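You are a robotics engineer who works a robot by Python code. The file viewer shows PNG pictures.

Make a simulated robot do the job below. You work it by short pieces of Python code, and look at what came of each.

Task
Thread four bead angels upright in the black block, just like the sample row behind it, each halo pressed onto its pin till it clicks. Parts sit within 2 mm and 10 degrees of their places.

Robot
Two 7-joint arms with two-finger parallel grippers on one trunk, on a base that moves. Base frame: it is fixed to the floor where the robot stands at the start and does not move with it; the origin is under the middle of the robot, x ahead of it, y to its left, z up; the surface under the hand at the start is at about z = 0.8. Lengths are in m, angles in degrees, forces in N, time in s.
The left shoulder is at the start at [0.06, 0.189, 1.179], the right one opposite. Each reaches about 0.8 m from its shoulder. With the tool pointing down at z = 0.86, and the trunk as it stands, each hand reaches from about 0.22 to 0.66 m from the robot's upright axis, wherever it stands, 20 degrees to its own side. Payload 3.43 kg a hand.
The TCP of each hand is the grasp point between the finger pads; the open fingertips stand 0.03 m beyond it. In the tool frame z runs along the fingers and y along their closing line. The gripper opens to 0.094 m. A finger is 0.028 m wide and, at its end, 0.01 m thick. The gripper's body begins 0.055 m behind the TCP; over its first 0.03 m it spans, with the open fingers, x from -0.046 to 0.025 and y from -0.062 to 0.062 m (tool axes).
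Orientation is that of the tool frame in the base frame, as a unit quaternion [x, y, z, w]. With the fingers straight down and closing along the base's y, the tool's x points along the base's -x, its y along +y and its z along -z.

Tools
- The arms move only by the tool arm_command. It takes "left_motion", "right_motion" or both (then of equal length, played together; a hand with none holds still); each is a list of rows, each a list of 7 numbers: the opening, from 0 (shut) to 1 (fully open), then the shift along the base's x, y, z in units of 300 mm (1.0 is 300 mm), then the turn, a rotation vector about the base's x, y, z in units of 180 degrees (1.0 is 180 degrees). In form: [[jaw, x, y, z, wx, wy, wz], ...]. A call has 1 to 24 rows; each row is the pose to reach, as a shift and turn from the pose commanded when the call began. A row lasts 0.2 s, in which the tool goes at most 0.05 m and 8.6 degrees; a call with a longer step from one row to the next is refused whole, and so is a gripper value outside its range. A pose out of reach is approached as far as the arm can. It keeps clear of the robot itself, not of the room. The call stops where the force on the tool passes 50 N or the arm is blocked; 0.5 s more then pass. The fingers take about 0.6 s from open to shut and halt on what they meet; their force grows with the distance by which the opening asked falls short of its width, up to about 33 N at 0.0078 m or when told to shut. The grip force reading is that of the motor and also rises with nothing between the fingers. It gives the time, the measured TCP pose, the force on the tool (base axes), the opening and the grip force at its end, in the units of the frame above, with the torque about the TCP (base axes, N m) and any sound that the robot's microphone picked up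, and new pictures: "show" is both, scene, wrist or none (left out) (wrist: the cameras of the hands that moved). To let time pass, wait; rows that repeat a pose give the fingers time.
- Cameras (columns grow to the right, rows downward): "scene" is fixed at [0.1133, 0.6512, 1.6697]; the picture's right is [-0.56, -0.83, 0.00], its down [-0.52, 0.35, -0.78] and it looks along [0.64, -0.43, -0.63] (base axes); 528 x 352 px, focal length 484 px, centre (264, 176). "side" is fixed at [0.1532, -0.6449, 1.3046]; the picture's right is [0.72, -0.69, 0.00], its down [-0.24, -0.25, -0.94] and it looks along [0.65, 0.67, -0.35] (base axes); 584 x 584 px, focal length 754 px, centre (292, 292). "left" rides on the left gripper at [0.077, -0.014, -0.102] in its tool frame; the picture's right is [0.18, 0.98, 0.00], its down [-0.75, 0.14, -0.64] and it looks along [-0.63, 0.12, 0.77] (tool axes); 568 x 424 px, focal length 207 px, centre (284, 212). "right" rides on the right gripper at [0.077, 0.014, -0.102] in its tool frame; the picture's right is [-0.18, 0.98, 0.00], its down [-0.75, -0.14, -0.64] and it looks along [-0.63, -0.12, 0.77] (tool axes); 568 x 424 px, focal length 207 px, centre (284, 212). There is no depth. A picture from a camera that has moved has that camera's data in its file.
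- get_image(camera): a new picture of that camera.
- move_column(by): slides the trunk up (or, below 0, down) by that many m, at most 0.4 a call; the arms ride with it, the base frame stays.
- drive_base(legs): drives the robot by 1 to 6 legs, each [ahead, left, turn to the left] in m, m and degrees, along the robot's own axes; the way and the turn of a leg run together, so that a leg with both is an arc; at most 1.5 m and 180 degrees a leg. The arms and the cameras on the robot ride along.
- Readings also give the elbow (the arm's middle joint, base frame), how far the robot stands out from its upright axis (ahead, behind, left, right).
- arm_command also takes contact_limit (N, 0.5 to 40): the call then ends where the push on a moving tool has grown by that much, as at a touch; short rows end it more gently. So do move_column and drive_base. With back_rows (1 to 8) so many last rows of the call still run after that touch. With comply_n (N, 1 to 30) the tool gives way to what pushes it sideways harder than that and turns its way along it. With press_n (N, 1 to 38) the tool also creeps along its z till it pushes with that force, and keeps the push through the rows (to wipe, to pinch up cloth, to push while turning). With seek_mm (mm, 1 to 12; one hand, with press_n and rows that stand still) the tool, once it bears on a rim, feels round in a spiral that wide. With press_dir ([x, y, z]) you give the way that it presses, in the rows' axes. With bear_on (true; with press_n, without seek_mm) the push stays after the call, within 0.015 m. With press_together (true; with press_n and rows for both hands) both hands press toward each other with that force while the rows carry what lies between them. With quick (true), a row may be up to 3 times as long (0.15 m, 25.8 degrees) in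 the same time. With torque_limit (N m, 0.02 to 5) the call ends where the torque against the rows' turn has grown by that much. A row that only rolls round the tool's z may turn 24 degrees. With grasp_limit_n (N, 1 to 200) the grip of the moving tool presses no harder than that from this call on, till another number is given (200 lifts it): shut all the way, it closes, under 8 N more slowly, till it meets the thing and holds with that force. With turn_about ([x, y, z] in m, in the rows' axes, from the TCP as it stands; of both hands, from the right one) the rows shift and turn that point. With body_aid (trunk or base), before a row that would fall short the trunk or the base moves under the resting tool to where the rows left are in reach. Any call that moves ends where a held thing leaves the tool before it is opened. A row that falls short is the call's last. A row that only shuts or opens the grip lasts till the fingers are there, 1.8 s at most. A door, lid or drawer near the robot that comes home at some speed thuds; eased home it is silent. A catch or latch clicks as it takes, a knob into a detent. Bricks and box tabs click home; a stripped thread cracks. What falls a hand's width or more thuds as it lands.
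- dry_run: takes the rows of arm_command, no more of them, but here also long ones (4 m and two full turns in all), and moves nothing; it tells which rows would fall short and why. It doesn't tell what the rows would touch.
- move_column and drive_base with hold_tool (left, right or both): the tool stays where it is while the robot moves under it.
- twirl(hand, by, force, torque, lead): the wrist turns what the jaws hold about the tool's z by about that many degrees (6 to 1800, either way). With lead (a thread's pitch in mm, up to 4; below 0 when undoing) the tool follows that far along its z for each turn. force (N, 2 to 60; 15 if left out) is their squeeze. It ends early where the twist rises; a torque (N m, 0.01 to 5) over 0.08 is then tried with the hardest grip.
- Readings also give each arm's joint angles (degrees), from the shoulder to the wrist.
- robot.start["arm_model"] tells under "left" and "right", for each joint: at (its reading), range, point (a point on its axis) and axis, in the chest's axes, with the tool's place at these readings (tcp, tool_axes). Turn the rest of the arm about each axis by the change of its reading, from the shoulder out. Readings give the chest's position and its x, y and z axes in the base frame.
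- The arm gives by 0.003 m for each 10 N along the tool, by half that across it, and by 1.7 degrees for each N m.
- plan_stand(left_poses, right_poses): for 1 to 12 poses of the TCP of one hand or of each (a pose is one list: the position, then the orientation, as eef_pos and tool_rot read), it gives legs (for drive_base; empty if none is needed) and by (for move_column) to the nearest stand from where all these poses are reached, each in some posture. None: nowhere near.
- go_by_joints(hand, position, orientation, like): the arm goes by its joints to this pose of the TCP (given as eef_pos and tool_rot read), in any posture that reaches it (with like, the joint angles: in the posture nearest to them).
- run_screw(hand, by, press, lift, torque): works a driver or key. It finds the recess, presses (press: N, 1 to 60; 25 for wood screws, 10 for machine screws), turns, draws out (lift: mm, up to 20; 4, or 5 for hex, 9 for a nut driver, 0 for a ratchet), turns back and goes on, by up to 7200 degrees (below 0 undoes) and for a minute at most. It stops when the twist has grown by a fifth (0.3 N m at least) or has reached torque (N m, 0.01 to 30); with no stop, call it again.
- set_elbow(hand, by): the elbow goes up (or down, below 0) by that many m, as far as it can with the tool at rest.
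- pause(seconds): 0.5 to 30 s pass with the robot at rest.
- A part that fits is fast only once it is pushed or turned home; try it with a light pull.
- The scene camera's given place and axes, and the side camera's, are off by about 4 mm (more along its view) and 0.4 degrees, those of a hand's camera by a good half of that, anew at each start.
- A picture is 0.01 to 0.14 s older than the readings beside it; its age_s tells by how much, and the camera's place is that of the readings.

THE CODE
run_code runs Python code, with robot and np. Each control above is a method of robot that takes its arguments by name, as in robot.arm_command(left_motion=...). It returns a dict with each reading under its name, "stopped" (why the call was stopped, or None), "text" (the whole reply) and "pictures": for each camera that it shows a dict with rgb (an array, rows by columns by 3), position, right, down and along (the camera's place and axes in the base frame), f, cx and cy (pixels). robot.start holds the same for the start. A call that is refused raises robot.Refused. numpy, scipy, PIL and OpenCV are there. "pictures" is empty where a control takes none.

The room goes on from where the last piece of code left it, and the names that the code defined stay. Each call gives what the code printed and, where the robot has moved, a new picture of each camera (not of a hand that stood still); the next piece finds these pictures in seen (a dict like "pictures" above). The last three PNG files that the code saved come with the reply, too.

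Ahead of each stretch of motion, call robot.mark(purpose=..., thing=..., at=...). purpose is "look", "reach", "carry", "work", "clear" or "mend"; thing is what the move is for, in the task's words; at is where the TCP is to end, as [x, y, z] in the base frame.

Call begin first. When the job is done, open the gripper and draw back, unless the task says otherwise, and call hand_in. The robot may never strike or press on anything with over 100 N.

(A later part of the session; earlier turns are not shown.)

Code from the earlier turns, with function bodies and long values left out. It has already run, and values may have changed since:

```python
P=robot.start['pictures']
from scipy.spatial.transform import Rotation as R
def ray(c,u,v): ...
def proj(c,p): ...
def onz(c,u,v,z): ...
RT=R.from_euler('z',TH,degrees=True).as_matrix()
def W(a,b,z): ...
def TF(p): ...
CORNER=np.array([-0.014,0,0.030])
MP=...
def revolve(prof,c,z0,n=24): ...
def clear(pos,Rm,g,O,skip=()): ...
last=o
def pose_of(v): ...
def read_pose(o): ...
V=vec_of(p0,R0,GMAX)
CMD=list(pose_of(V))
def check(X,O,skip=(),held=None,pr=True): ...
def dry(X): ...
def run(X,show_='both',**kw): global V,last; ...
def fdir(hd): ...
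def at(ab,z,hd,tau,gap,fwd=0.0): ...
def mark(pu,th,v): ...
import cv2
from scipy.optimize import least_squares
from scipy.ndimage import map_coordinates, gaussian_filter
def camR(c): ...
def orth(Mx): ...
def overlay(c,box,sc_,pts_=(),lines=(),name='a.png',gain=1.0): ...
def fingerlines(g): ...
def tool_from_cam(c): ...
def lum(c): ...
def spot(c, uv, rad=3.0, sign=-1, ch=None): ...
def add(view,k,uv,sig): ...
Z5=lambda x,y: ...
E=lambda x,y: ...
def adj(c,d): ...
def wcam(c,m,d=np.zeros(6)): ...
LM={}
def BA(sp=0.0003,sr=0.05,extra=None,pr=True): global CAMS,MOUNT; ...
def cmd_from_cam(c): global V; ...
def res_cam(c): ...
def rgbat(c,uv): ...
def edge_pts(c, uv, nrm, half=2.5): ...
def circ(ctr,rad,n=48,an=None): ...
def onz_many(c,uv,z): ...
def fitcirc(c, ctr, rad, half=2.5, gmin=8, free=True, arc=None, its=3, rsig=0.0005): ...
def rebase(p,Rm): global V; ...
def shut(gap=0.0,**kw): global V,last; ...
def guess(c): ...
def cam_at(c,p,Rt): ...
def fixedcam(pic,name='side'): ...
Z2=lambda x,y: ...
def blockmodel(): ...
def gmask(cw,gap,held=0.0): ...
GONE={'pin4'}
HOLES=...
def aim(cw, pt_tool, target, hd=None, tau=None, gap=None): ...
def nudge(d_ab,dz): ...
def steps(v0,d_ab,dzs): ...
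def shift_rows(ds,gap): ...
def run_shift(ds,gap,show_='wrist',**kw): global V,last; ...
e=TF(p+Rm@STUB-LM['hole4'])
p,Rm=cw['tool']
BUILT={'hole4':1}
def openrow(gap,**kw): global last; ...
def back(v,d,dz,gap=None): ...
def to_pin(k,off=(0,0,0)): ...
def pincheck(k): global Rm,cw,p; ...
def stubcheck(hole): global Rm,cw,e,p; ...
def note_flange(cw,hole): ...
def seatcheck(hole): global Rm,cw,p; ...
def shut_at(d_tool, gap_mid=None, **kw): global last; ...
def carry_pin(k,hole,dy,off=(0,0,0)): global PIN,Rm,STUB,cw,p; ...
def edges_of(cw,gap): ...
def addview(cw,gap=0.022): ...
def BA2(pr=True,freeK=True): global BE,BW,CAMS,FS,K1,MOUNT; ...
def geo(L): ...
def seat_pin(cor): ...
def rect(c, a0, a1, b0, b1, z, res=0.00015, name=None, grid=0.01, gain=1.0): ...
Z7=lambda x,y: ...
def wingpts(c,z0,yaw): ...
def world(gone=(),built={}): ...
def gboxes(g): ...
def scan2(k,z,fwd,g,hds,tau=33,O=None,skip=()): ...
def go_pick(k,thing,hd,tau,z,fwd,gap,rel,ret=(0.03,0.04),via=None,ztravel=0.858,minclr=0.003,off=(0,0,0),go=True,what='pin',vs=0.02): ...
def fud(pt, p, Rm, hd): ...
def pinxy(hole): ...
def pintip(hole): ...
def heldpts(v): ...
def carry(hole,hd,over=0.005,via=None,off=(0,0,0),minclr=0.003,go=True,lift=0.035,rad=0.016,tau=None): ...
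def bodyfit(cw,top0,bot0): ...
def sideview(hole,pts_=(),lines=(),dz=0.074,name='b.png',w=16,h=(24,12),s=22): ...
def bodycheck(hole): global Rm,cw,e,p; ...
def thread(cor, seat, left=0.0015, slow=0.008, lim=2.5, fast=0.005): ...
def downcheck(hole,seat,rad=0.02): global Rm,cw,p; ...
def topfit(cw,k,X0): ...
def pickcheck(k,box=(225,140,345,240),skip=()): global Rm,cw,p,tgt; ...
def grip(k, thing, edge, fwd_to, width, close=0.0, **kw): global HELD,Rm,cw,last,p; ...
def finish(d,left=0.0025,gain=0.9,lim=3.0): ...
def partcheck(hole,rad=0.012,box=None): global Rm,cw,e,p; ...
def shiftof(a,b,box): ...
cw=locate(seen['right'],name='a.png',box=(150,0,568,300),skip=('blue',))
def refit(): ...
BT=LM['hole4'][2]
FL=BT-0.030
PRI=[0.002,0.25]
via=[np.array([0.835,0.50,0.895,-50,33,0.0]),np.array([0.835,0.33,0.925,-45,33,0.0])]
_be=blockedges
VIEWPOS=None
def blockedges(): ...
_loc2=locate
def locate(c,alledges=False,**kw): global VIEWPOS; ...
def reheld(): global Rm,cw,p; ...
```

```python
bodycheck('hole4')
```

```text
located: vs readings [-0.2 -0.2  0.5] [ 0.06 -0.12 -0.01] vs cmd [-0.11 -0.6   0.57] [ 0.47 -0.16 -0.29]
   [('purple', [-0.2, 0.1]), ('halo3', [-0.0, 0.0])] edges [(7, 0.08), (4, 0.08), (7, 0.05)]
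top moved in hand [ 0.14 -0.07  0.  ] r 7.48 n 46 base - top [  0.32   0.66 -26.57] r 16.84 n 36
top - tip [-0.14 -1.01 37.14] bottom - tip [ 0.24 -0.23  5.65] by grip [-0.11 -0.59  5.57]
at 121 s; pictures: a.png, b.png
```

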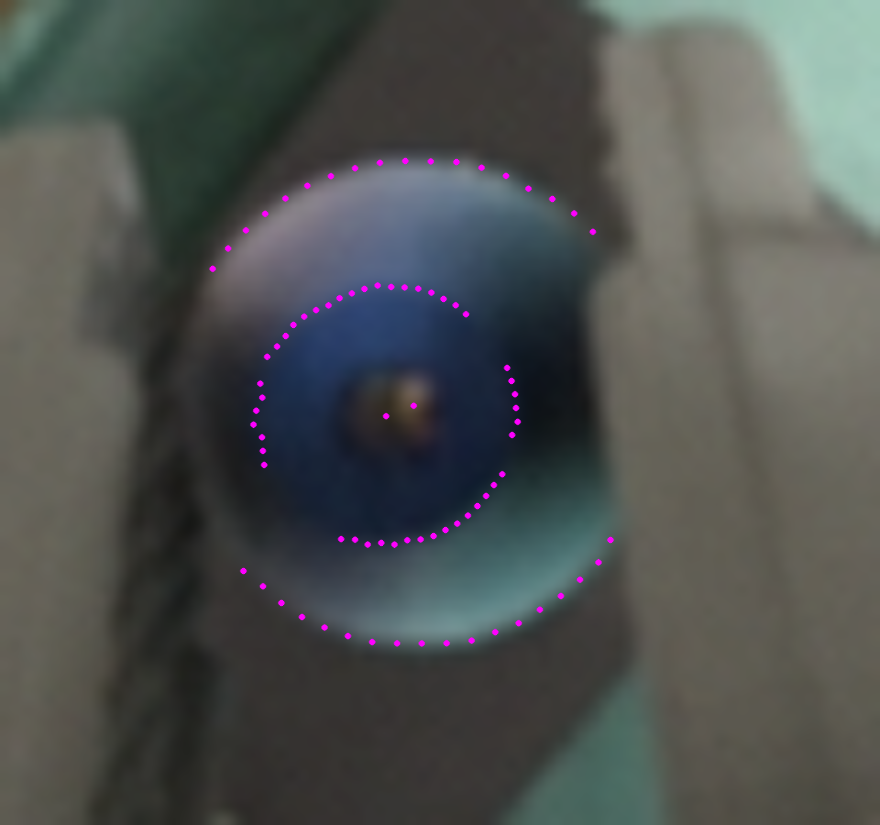

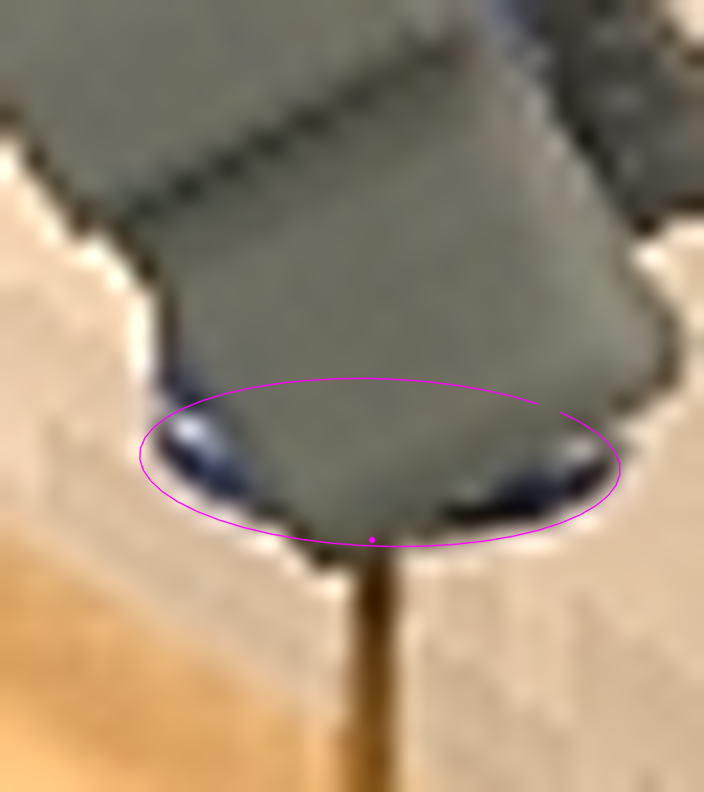

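```python
o=thread((0.0,0.0004),0.0036,left=0.004,lim=3.0);d=downcheck('hole4',0.0036)
```

```text
20 rows, down 72.0
t 125.3 V [  0.9046   0.2446   0.8433 -42.2947  32.7099   0.    ] F [0.5, -0.1, -0.3] M [-0.01, 0.0, -0.01] gap 0.0297 32.8 J [94.4, 69.8, 6.9, 86.4, -124.9, 20.6, -25.1]
located: vs readings [-0.4 -0.9  0.6] [-0.08  0.02  0.02] vs cmd [0.56 0.14 0.08] [-0.38 -0.32  0.4 ]
   [('purple', [-0.1, 0.1]), ('halo3', [0.0, -0.0])] edges [(13, 0.01), (11, 0.03)]
bottom - seat [ 0.48 -0.05  4.02]
at 125 s; pictures: scene, right, side
```

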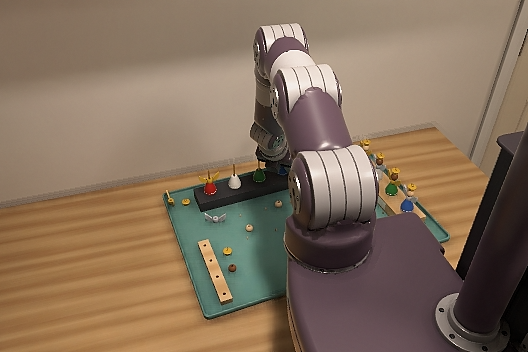

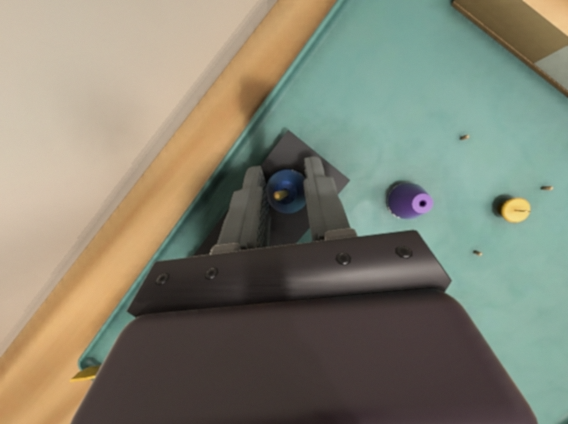

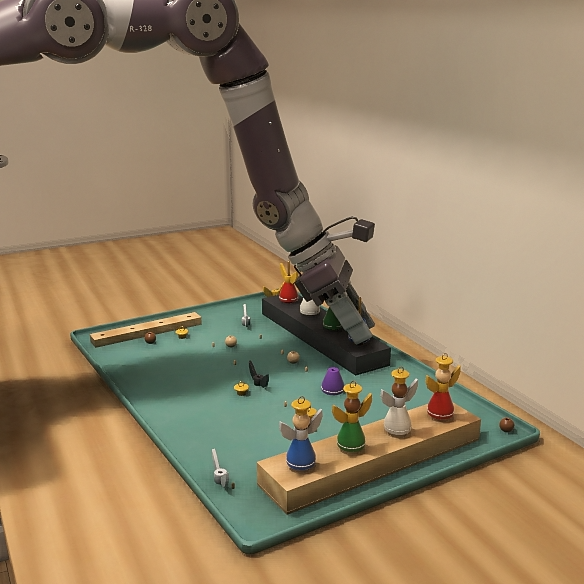

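```python
BUILT['hole4']=2
O=world(GONE,BUILT)
for tau in (8,12,16): scan2('G2',FL+0.0105,0.033,0.014,[8],tau=tau,O=O)
for tau in (8,12): scan2('S1',FL+0.0105,0.033,0.016,[-114],tau=tau,O=O)
O2=world(GONE,{**BUILT,'hole3':3})
for h in ('hole2','hole4'):
  for tau in (6,8,12):
    for g in (0.003,0.012):
        v=at(MP[h],BT+0.0356+0.0115,-89.4,tau,g,0.033);print(h,tau,g,clear(*pose_of(v),g,O2,('A'+h,)))
go_pick('G2','gold wings',8,12,FL+0.033,0.033,0.014,0.043,ret=(0.042,0.045),what='blue body',via=[np.array([0.815,0.33,0.915,-35,28,0.035]),np.array([0.83,0.50,0.915,-8,18,0.02])],ztravel=0.88,go=False)
```

```text
G2 gap 0.014
   8: ik 0/11 d=0.542 clr 2.0 rim 
G2 gap 0.014
   8: ik 11/11 d=0.528 clr 2.0 rim [  67.   65.   43.   30.   -4.   30. -167.]
G2 gap 0.014
   8: ik 12/12 d=0.514 clr 2.0 rim [  67.   62.   46.   35.   -7.   22. -163.]
S1 gap 0.016
   -114: ik 11/12 d=0.502 clr 0.6 Ahole1 [ 70.  58.  49.  37.  -9.  41. -44.]
S1 gap 0.016
   -114: ik 8/12 d=0.512 clr 0.8 Ahole1 [ 69.  64.  35.  47. -14.  43. -39.]
hole2 6 0.003 (np.float64(0.006060973394663096), 'Ahole1')
hole2 6 0.012 (np.float64(0.0072324195172624554), 'Ahole1')
hole2 8 0.003 (np.float64(0.005441998762581923), 'Ahole1')
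hole2 8 0.012 (np.float64(0.006722190425360513), 'Ahole1')
hole2 12 0.003 (np.float64(0.00418492098993615), 'Ahole1')
hole2 12 0.012 (np.float64(0.005752048093929081), 'Ahole1')
hole4 6 0.003 (np.float64(0.00602929379880532), 'Ahole3')
hole4 6 0.012 (np.float64(0.007196860410529669), 'Ahole3')
hole4 8 0.003 (np.float64(0.005410454668525589), 'Ahole3')
hole4 8 0.012 (np.float64(0.006686960129723199), 'Ahole3')
hole4 12 0.003 (np.float64(0.004153762982430432), 'Ahole3')
hole4 12 0.012 (np.float64(0.005718055873331983), 'Ahole3')
rows 16 clearance 5.3 mm Ahole4 row 0.0
dry: every row is in reach
at 125 s; pictures: scene, side
```

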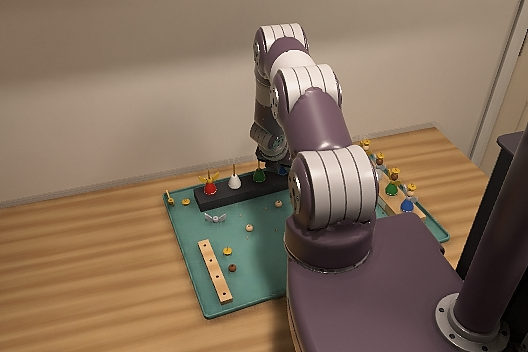

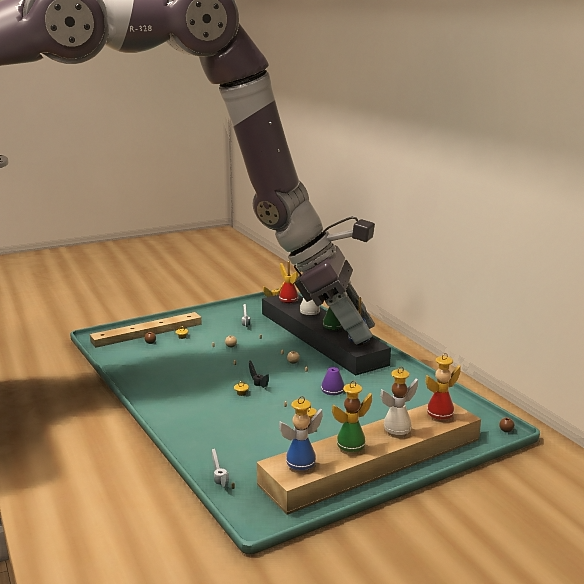

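```python
c_=cam_at(seen['right'],np.zeros(3),np.eye(3))
for uv_ in [(155.5,262),(416.5,230.5),(128,312),(450.5,281),(72,424),(535,424)]:
    d=ray(c_,*uv_);t=(0.025-c_['position'][0])/d[0];print(uv_,np.round((c_['position']+t*d)*1000,1))
cs=dict(CAMS['side']);cs['rgb']=P['side']['rgb'];pt,Rt=tool_from_cam(P['right'])
def boxlines(lo,hi):
    c=np.array([[x,y,z] for x in(lo[0],hi[0]) for y in(lo[1],hi[1]) for z in(lo[2],hi[2])]);return [c[[i,j]] for i in range(8) for j in range(i) if bin(i^j).count('1')==1]
overlay(cs,(0,190,140,340),8,lines=[proj(cs,L_@Rt.T+pt) for b_ in [((-0.025,-0.05,-0.105),(0.025,0.05,-0.055))] for L_ in boxlines(*b_)],name='a.png',gain=2.0)
cs=fixedcam(seen['side']);pt,Rt=cw['tool']
overlay(cs,(285,215,395,350),9,lines=[proj(cs,L_@Rt.T+pt) for b_ in [((-0.025,-0.05,-0.105),(0.025,0.05,-0.055))] for L_ in boxlines(*b_)],name='b.png',gain=1.5)
```

```text
(155.5, 262) [ 25.  -44.7 -55.9]
(416.5, 230.5) [ 25.   45.  -56.2]
(128, 312) [ 25.  -44.2 -73.9]
(450.5, 281) [ 25.   44.8 -73.8]
(72, 424) [ 25.  -42.3 -97.2]
(535, 424) [ 25.   42.7 -98.6]
at 125 s; pictures: a.png, b.png
```

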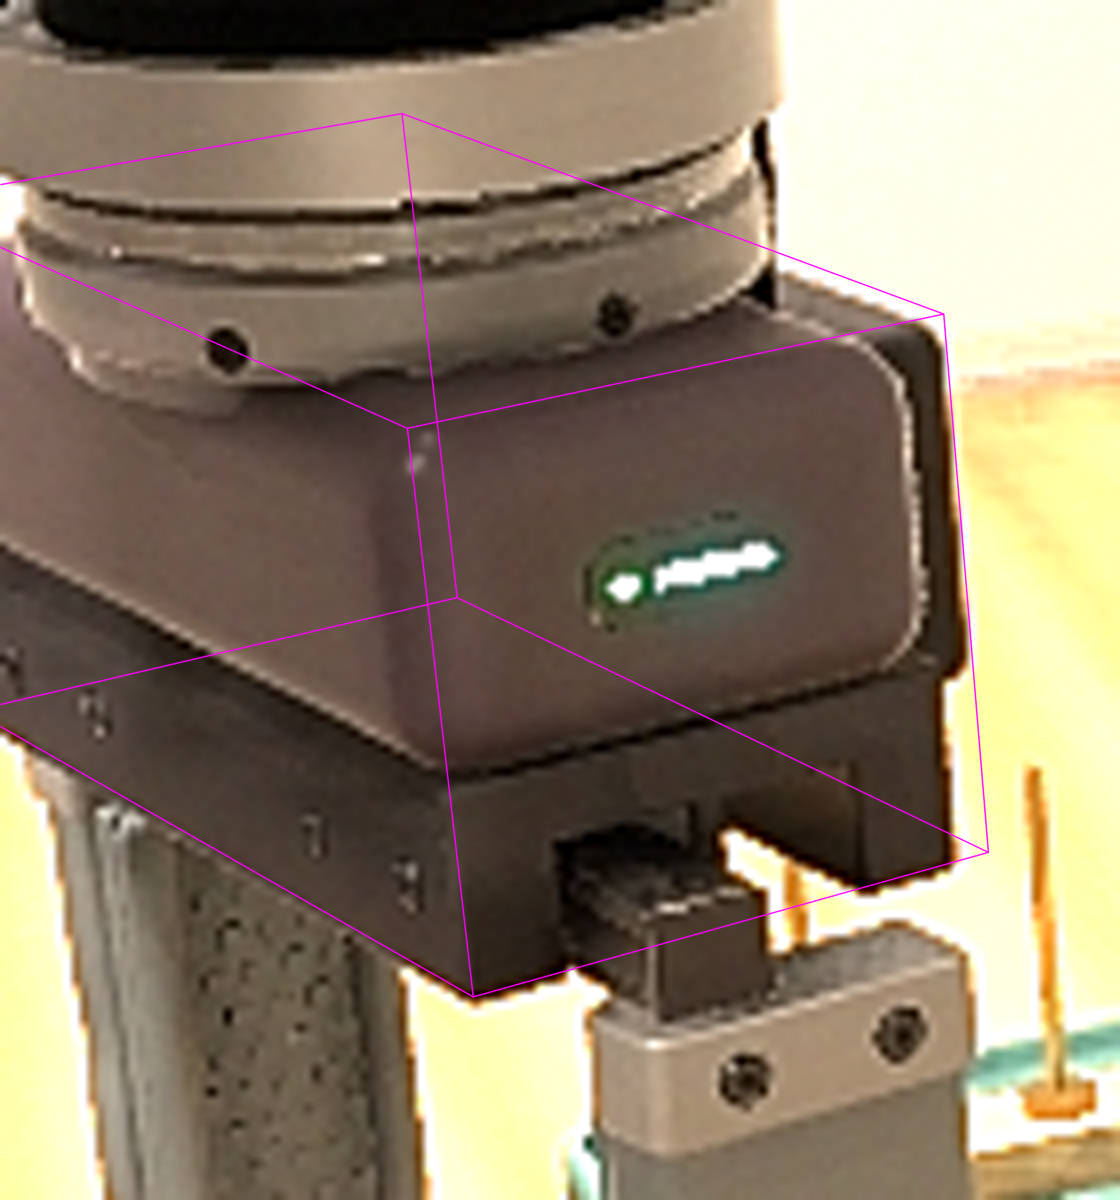

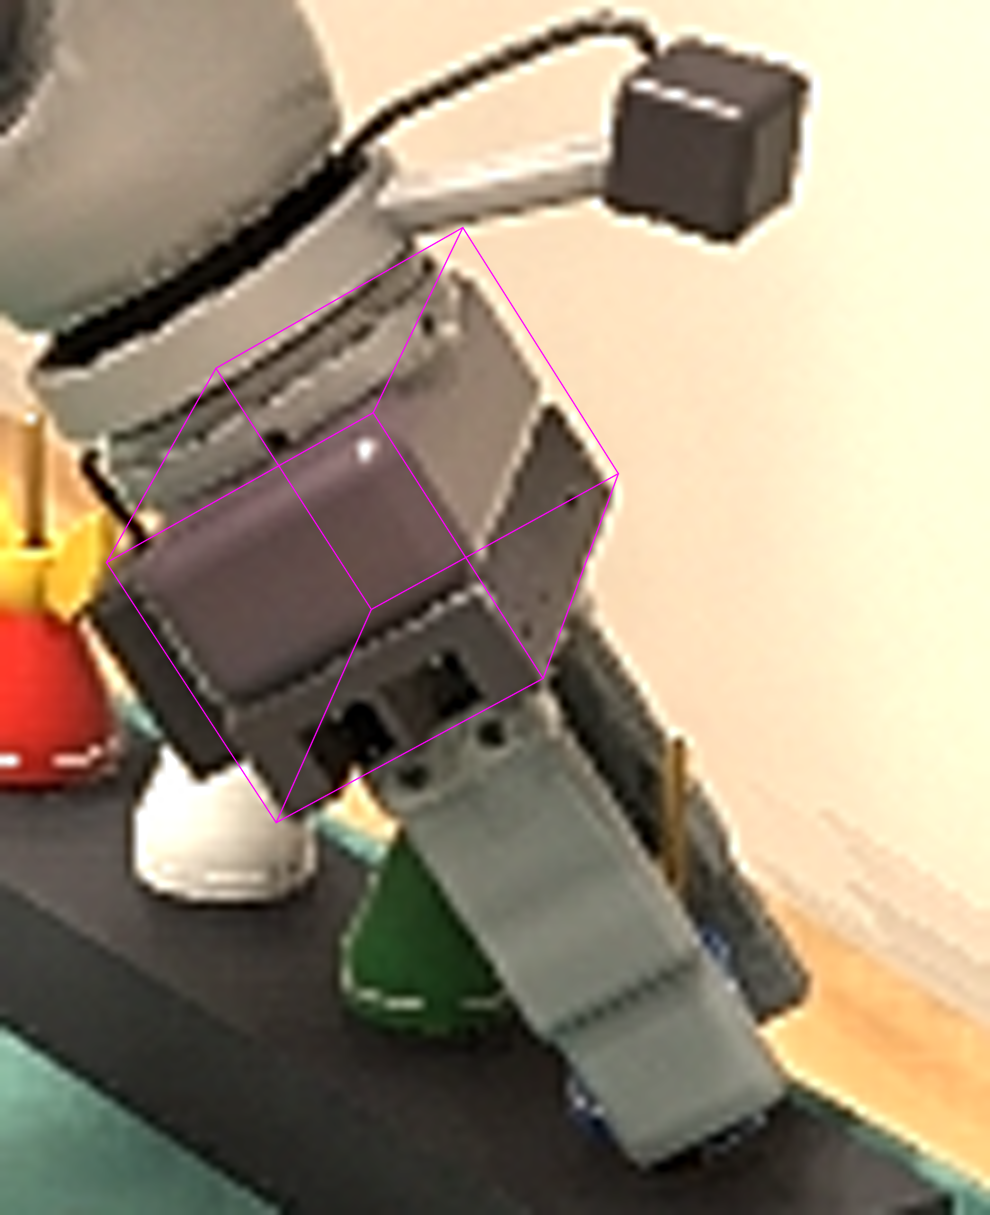

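```python
def gboxes(g):
    B=[((-0.026,-0.048,-0.115),(0.026,0.048,-0.055)),((-0.046,-0.036,-0.115),(-0.025,0.036,-0.058)),((-0.045,-0.045,-0.26),(0.045,0.045,-0.115))]
    B=B[:2]+[((0.025,-0.008,-0.14),(0.105,0.036,-0.095))]
    for sg in(1,-1):
        for x,i_,t,z0,z1 in((0.014,0,0.010,0.002,0.030),(0.0175,0.002,0.015,-0.055,0.003)):
            y=sorted([sg*(g/2-i_),sg*(g/2+t)]);B.append(((-x,y[0],z0),(x,y[1],z1)))
    return np.array(B)
_gb=gboxes
_clear=clear
def clear(pos,Rm,g,O,skip=()):
    best=(1,None);Bx=np.vstack([gboxes(g),[((-0.045,-0.045,-0.26),(0.045,0.045,-0.115))]]);c=Bx.mean(1);h=(Bx[:,1]-Bx[:,0])/2
    for k,v in O.items():
        if k in skip: continue
        q=(v-pos)@Rm;q=q[(abs(q)<[0.13,0.1,0.3]).all(1)]
        if not len(q): continue
        d=abs(q[:,None]-c)-h;sd_=np.linalg.norm(np.maximum(d,0),axis=2)+np.minimum(d.max(2),0)
        if sd_.min()<best[0]:best=(sd_.min(),k)
    return best
scan2('S1',FL+0.0105,0.033,0.016,[-114],tau=8,O=O)
o=go_pick('G2','gold wings',8,14,FL+0.033,0.033,0.014,0.043,ret=(0.042,0.045),what='blue body',via=[np.array([0.815,0.33,0.915,-35,28,0.035]),np.array([0.83,0.50,0.915,-8,19,0.02])],ztravel=0.88)
```

```text
S1 gap 0.016
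   -114: ik 11/12 d=0.502 clr 10.1 block [ 70.  58.  49.  37.  -9.  41. -44.]
rows 16 clearance 5.3 mm Ahole4 row 0.0
open: gap 0.043 [-0.1, -0.4, 0.5] None []
t 129.7 V [ 0.9019  0.5441  0.8361  8.     14.      0.014 ] res [ 2.79 -0.16 -1.27 -0.27  0.16  0.05] F [-0.8, -0.2, -0.1] gap 0.0137 0.0 J [67.2, 82.4, -13.5, 81.1, -9.1, 16.6, -161.9] chest z 1.2398
at 130 s; pictures: scene, right, side
```

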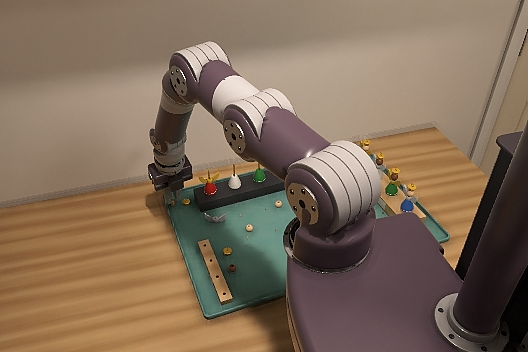

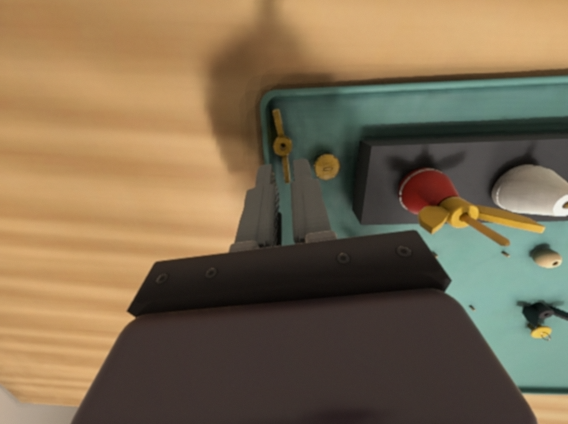

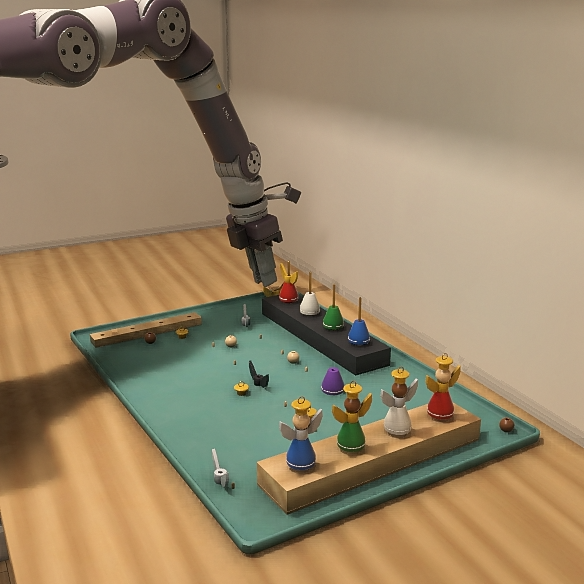

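```python
pickcheck('G2',box=(225,90,345,240));rect(cw,0.895,0.975,0.515,0.58,FL+0.026,res=0.0001,name='b.png',gain=1.3)
```

```text
located: vs readings [-1.7 -0.2  0.2] [-0.03  0.04  0.08] vs cmd [-0.2   0.1  -1.04] [-0.34  0.24  0.13]
   [('headL2', [-0.1, -0.1]), ('black', [0.1, 0.3]), ('halo2', [-0.0, -0.2])] edges [(10, 0.0)]
G2 seen - map [0.31 0.22 0.  ] ahead, across, up [ 33.52   0.42 -19.71] edge over floor 32.0
at 130 s; pictures: a.png, b.png
```

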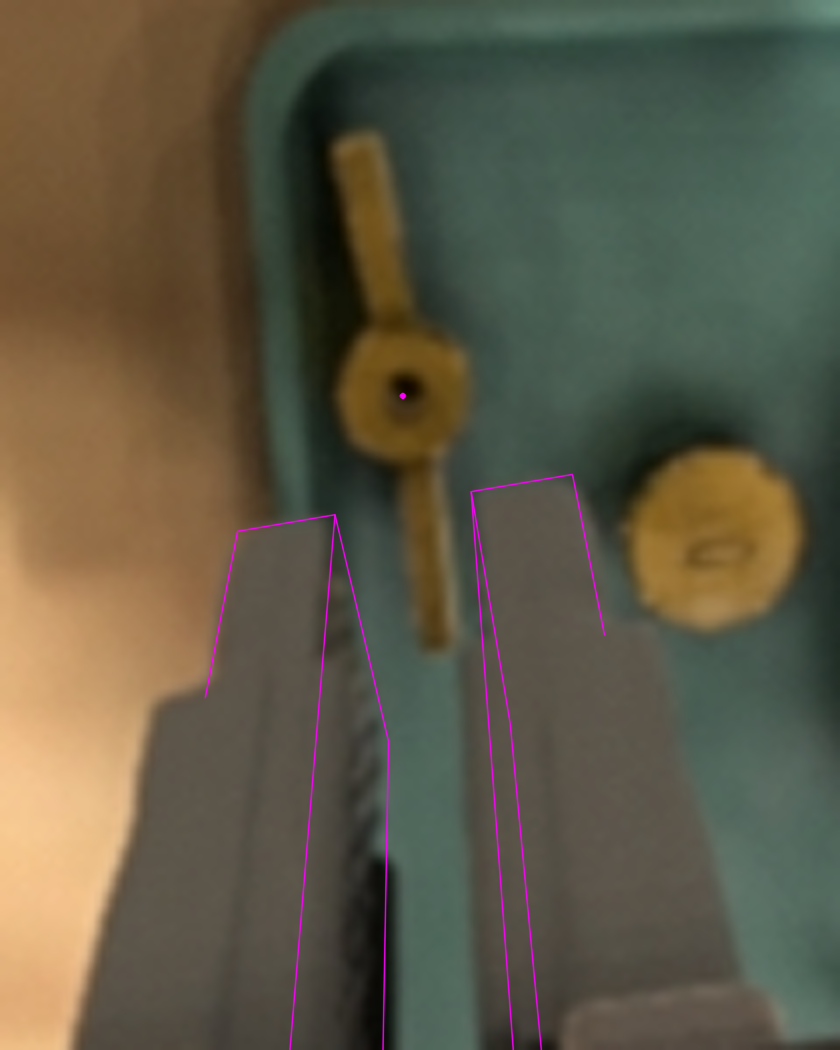

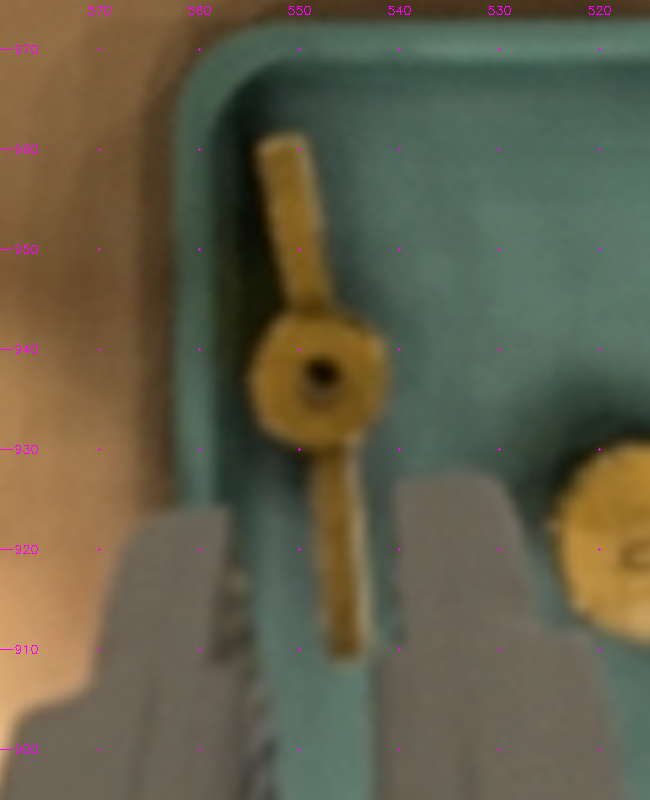

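```python
grip('G2','gold wings',0.0108,0.0335,0.006)
overlay(cw,(235,90,335,210),6,pts_=[HELD['uv']],name='a.png',gain=1.5)
via=[np.array([0.875,0.53,0.925,-25,14,0.0]),np.array([0.86,0.44,0.945,-65,14,0.0])]
carry('hole3',-89.4,via=via,rad=0.028,go=False,lift=0.06)
```

```text
shut: gap 0.0028 force 33.7 [0.8, 0.0, -0.1] None
located: vs readings [0. 0. 0.] [0. 0. 0.] vs cmd [-0.15  0.25  0.75] [-0.03 -0.09 -0.04]
   [] edges []
held: top px [280.77 151.45] moved [-0.3   0.25  0.  ] ahead, across, up [33.36  0.07  0.69] edge over floor 11.6
rows 21 clearance 4.7 mm rim row 0.0
held part clearance 5.0 Ahole3
dry: every row is in reach
at 132 s; pictures: scene, right, side, a.png
```

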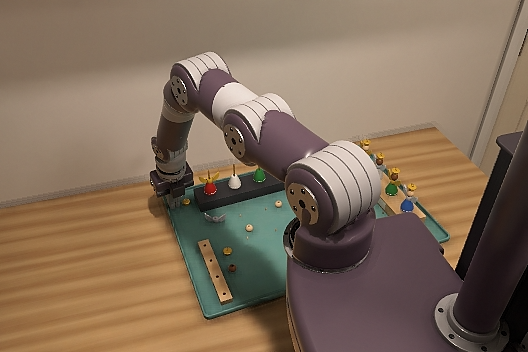

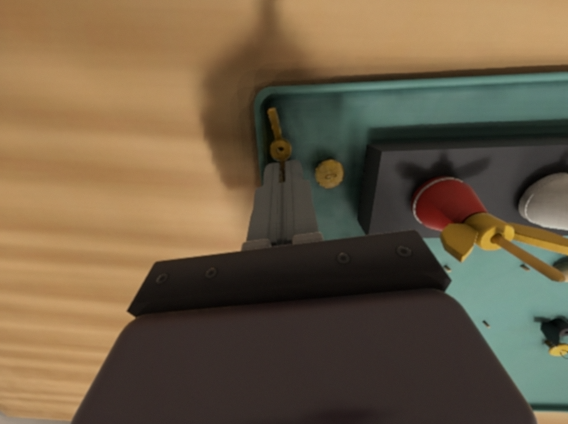

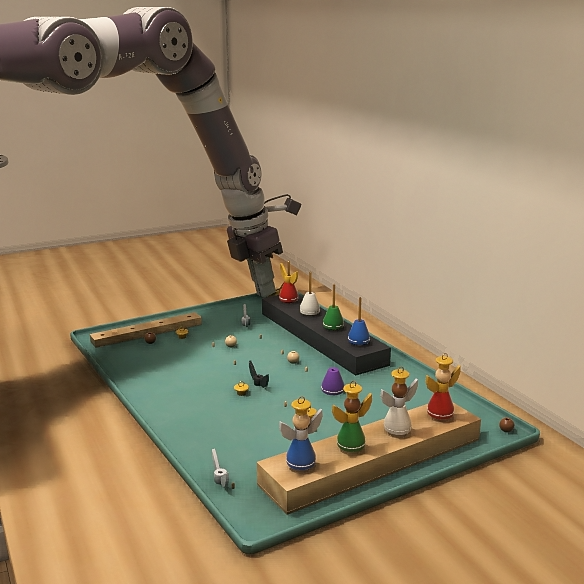

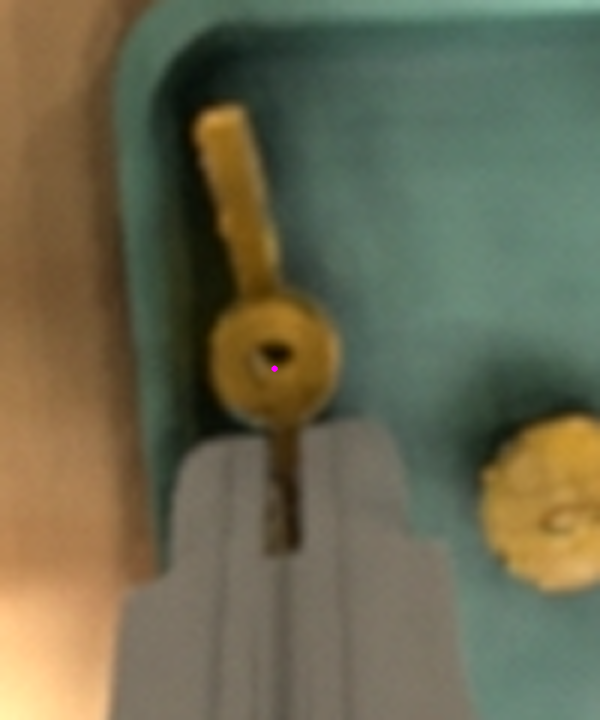

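```python
def setheld(uv):
    k=HELD['k'];HELD['uv']=np.array(uv,float);top=onz(cw,*uv,LM[k][2]);HELD.update(top=(top-p)@Rm,bot=(np.array([*top[:2],FL])-p)@Rm);print(np.round(fud(top,p,Rm,V[3])*1000,2))
setheld((280.5,150.1))
o=carry('hole3',-89.4,via=via,rad=0.028,lift=0.06)
```

```text
[34.3   0.05  0.69]
rows 21 clearance 4.7 mm rim row 0.0
held part clearance 5.0 Ahole3
t 136.3 V [  0.9049   0.3461   0.9236 -89.4     13.8043   0.    ] res [ 0.55 -3.93  0.   -0.12 -0.41  0.05] F [1.0, 0.8, -0.3] gap 0.0028 33.3 J [85.5, 71.0, -11.7, 81.1, -21.5, 40.9, -74.5] chest z 1.2389
at 136 s; pictures: scene, right, side
```

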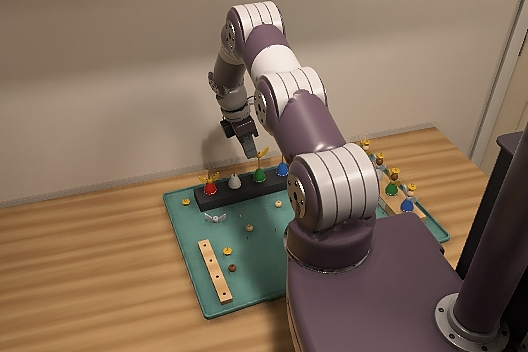

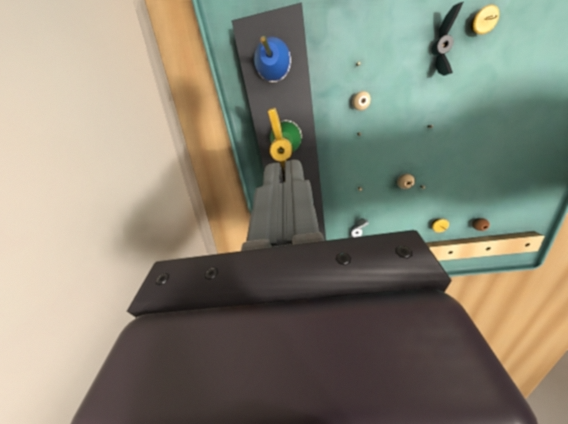

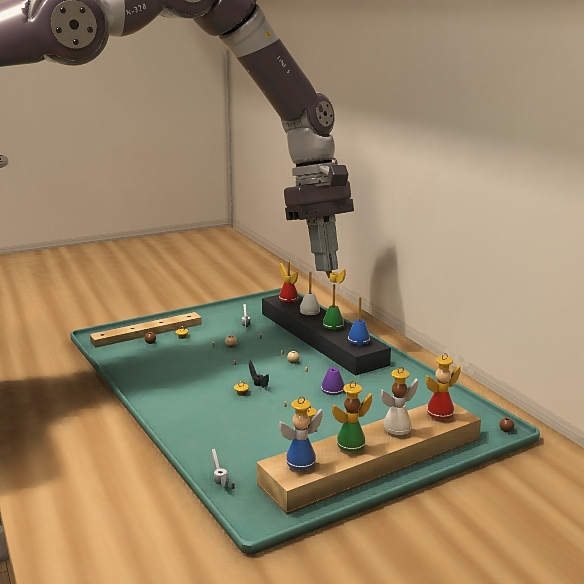

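```python
def partcheck(hole,rad=0.012,box=None,uv=None):
    global cw,p,Rm,e
    cw=locate(seen['right'],name='c.png',box=(150,0,568,260),sc_=2,hide=[HELD['bot']+circ([0,0,0.005],rad,12)@CMD[1]]);p,Rm=cw['tool']
    top0=p+Rm@HELD['top'];uvf=topfit(cw,HELD['k'],top0);uv=HELD['uv'] if uv is None else np.array(uv,float)
    top=onz(cw,*uv,top0[2]);bot=p+Rm@HELD['bot']+(top-top0);tip=pintip(hole);e=TF(bot-tip)
    print('top px fit',np.round(uvf,2),'used',np.round(uv,2),'bottom - tip',np.round(e*1000,2))
    u,v=uv.astype(int);overlay(cw,box or (u-30,v-30,u+30,v+30),12,pts_=[uv],lines=[proj(cw,circ(top,0.0025))],name='a.png',gain=1.3)
    sideview(hole,[tip],[circ(bot,0.006),circ(top,0.006)],h=(22,12))
partcheck('hole3')
```

```text
located: vs readings [ 0.2 -0.5  0.1] [ 0.13 -0.22 -0.02] vs cmd [ 0.32 -1.58 -0.35] [ 0.13 -0.64 -0.03]
   [('headL1', [-0.5, 0.2]), ('headL2', [0.0, 0.1]), ('headD1', [0.0, 0.1]), ('black', [-0.0, -0.0]), ('halo1', [0.1, -0.0]), ('halo2', [-0.1, -0.0])] edges [(29, -0.03), (14, 0.03), (43, 0.03)]
top px fit [280.94 150.49] used [280.5 150.1] bottom - tip [ 0.43 -1.55  4.58]
at 136 s; pictures: c.png, a.png, b.png
```

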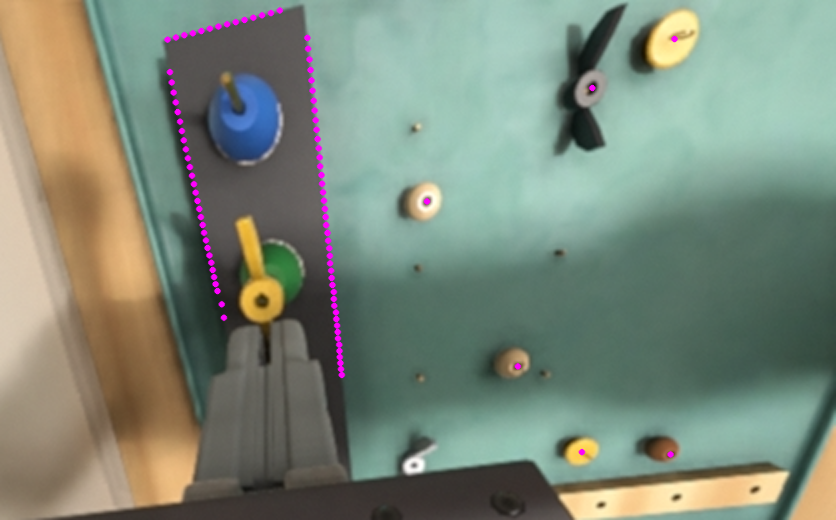

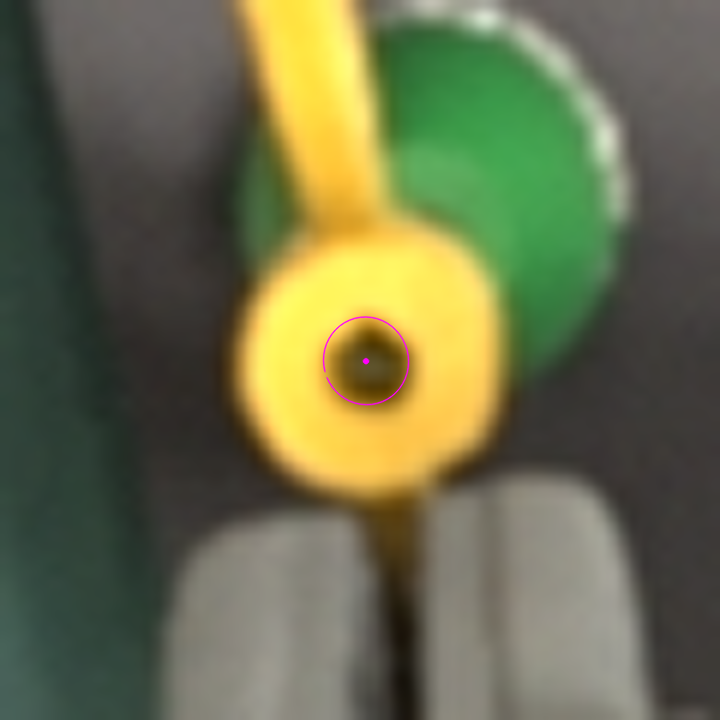

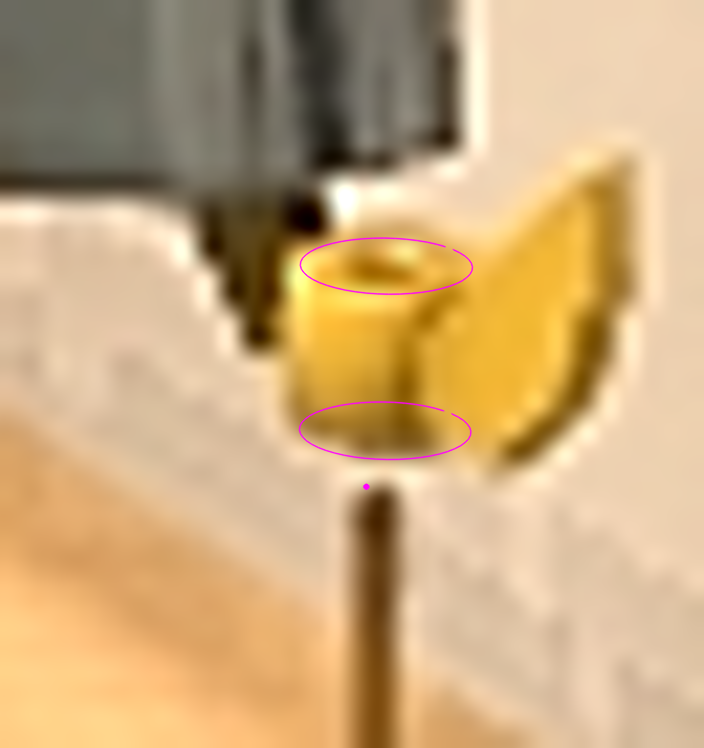

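```python
o=thread((0.0,0.0007),0.0356,left=0.0015,lim=2.5,fast=0.0045);d=downcheck('hole3',0.0356,0.012)
```

```text
15 rows, down 41.5
t 139.7 V [  0.9053   0.3452   0.8818 -89.4299  13.6782   0.    ] F [0.4, 0.0, -0.1] M [-0.04, 0.0, -0.01] gap 0.0028 33.0 J [85.2, 76.2, -10.3, 77.2, -22.7, 38.4, -72.7]
located: vs readings [-0.  -1.  -0.5] [ 0.02 -0.05 -0.11] vs cmd [ 0.01  1.02 -0.07] [-0.12  0.19 -0.03]
   [('headL1', [-0.4, 0.1]), ('headL2', [0.0, 0.0]), ('headD1', [-0.0, 0.2]), ('black', [-0.1, -0.2]), ('halo1', [0.0, -0.1])] edges [(28, -0.02), (44, 0.06)]
bottom - seat [0.39 0.14 1.5 ]
at 140 s; pictures: scene, right, side
```

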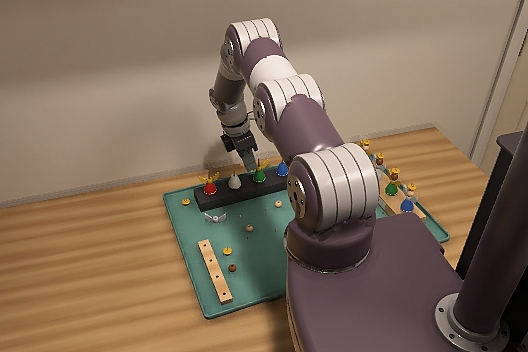

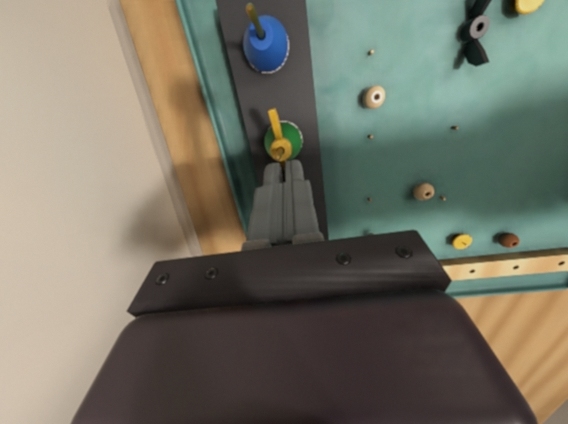

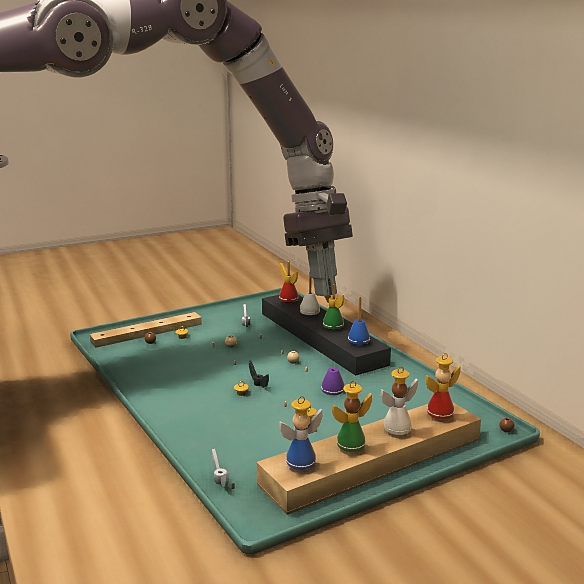

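```python
BUILT['hole3']=3
kw=dict(ret=(0.003,0.036),what='gold wings',via=[np.array([0.85,0.42,0.92,-100,11,0.016])],ztravel=0.885)
go_pick('S1','silver wings',-113.7,8,FL+0.033,0.033,0.016,0.014,go=False,**kw)
o=go_pick('S1','silver wings',-113.7,8,FL+0.033,0.033,0.016,0.014,**kw)
```

```text
rows 11 clearance 3.2 mm Ahole3 row 1.7
dry: every row is in reach
rows 11 clearance 3.2 mm Ahole3 row 1.7
open: gap 0.0136 [0.7, 0.5, -0.2] None []
t 142.8 V [ 8.406e-01  4.887e-01  8.361e-01 -1.137e+02  8.000e+00  1.600e-02] res [ 2.77 -2.18 -0.53  0.1   0.48 -0.25] F [-0.3, 0.3, -0.6] gap 0.0158 0.2 J [70.8, 75.3, -4.3, 82.8, -11.7, 32.2, -41.5] chest z 1.2389
at 143 s; pictures: scene, right, side
```

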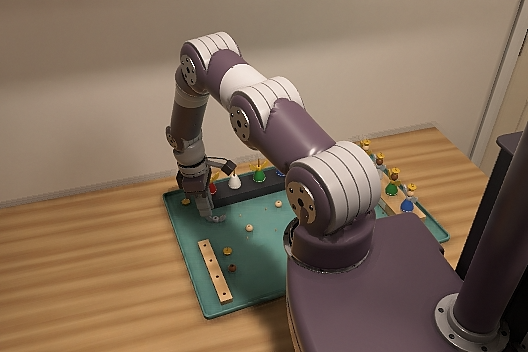

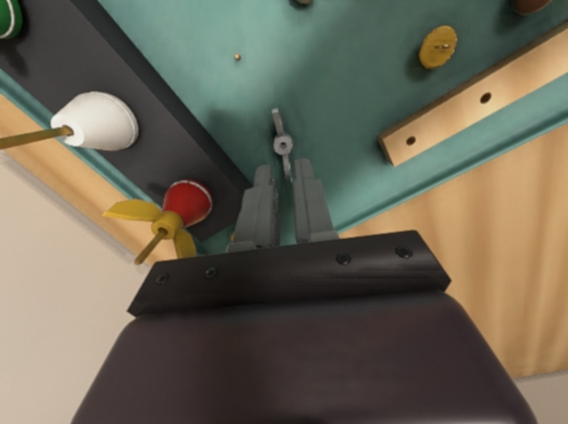

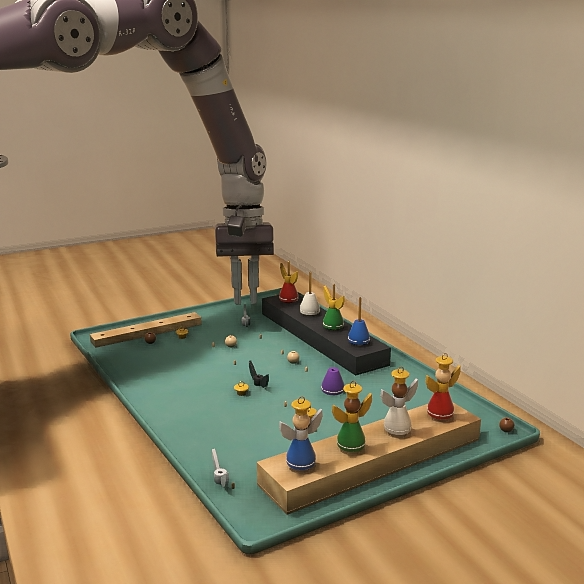

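```python
pickcheck('S1',box=(225,90,345,240));rect(cw,0.795,0.86,0.42,0.50,FL+0.026,res=0.0001,name='b.png',gain=1.1)
```

```text
located: vs readings [-0.7 -1.1  0.4] [ 0.04 -0.01  0.04] vs cmd [ 0.58 -0.41 -0.38] [ 0.17  0.4  -0.24]
   [('halo1', [-0.0, -0.0])] edges [(18, 0.02), (8, 0.0)]
S1 seen - map [0.01 0.54 0.  ] ahead, across, up [ 32.36   1.11 -20.66] edge over floor 32.6
at 143 s; pictures: a.png, b.png
```

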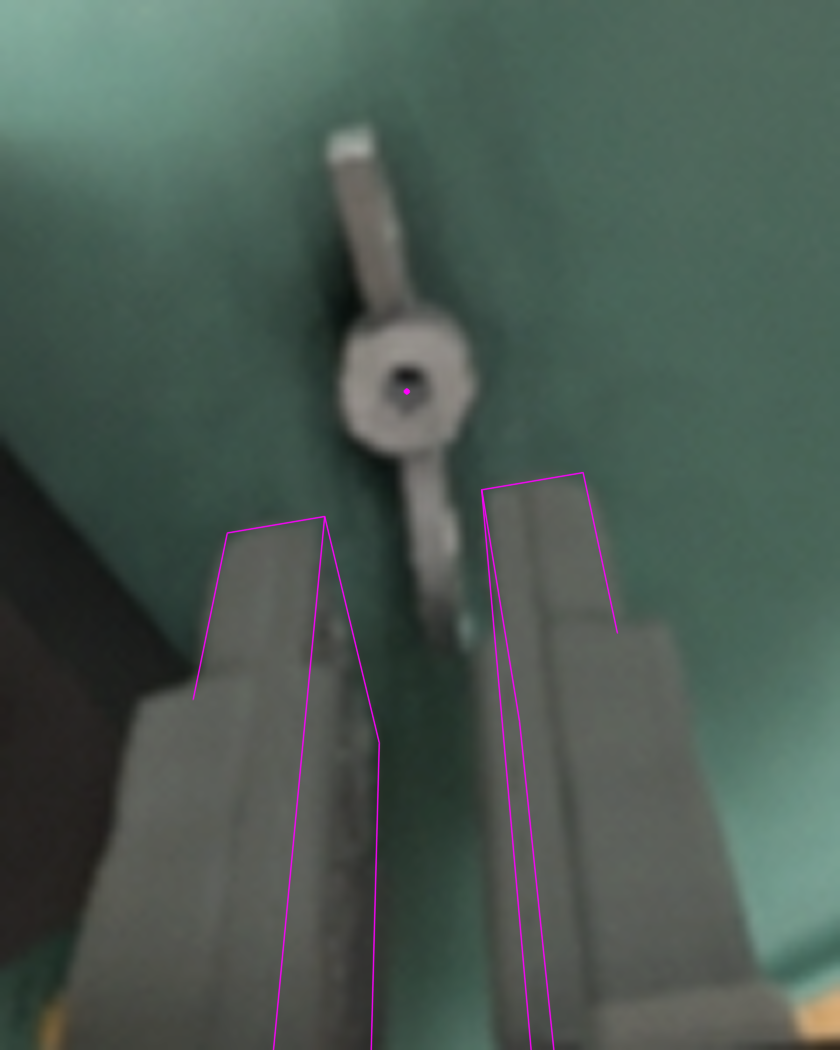

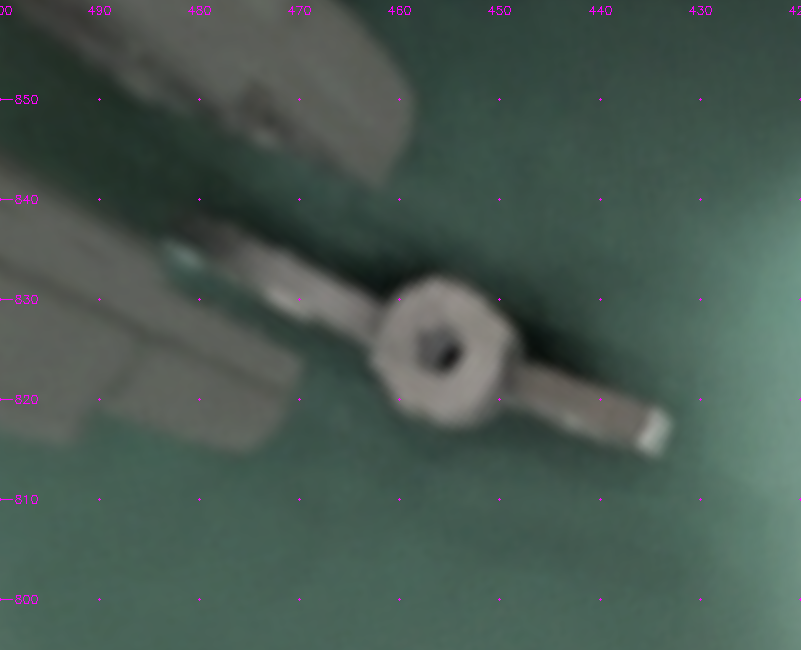

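```python
grip('S1','silver wings',0.0108,0.0333,0.006)
overlay(cw,(250,120,310,180),12,pts_=[HELD['uv']],name='a.png',gain=1.3)
via=[np.array([0.845,0.455,0.925,-102,8,0.0])]
carry('hole2',-89.4,via=via,rad=0.028,go=False,lift=0.07)
```

```text
shut: gap 0.0028 force 32.8 [-0.8, 0.0, -1.1] None
located: vs readings [-0.9 -0.7 -0. ] [0.02 0.01 0.04] vs cmd [-0.45  1.91  0.84] [-0.18 -0.02 -0.  ]
   [('halo1', [-0.0, -0.0])] edges [(14, -0.01), (10, 0.01)]
held: top px [279.93 150.07] moved [-0.95  0.2   0.  ] ahead, across, up [35.07 -0.08  0.32] edge over floor 11.6
rows 12 clearance 16.1 mm Ahole1 row 0.0
held part clearance 5.0 Ahole2
dry: every row is in reach
at 145 s; pictures: scene, right, side, a.png
```

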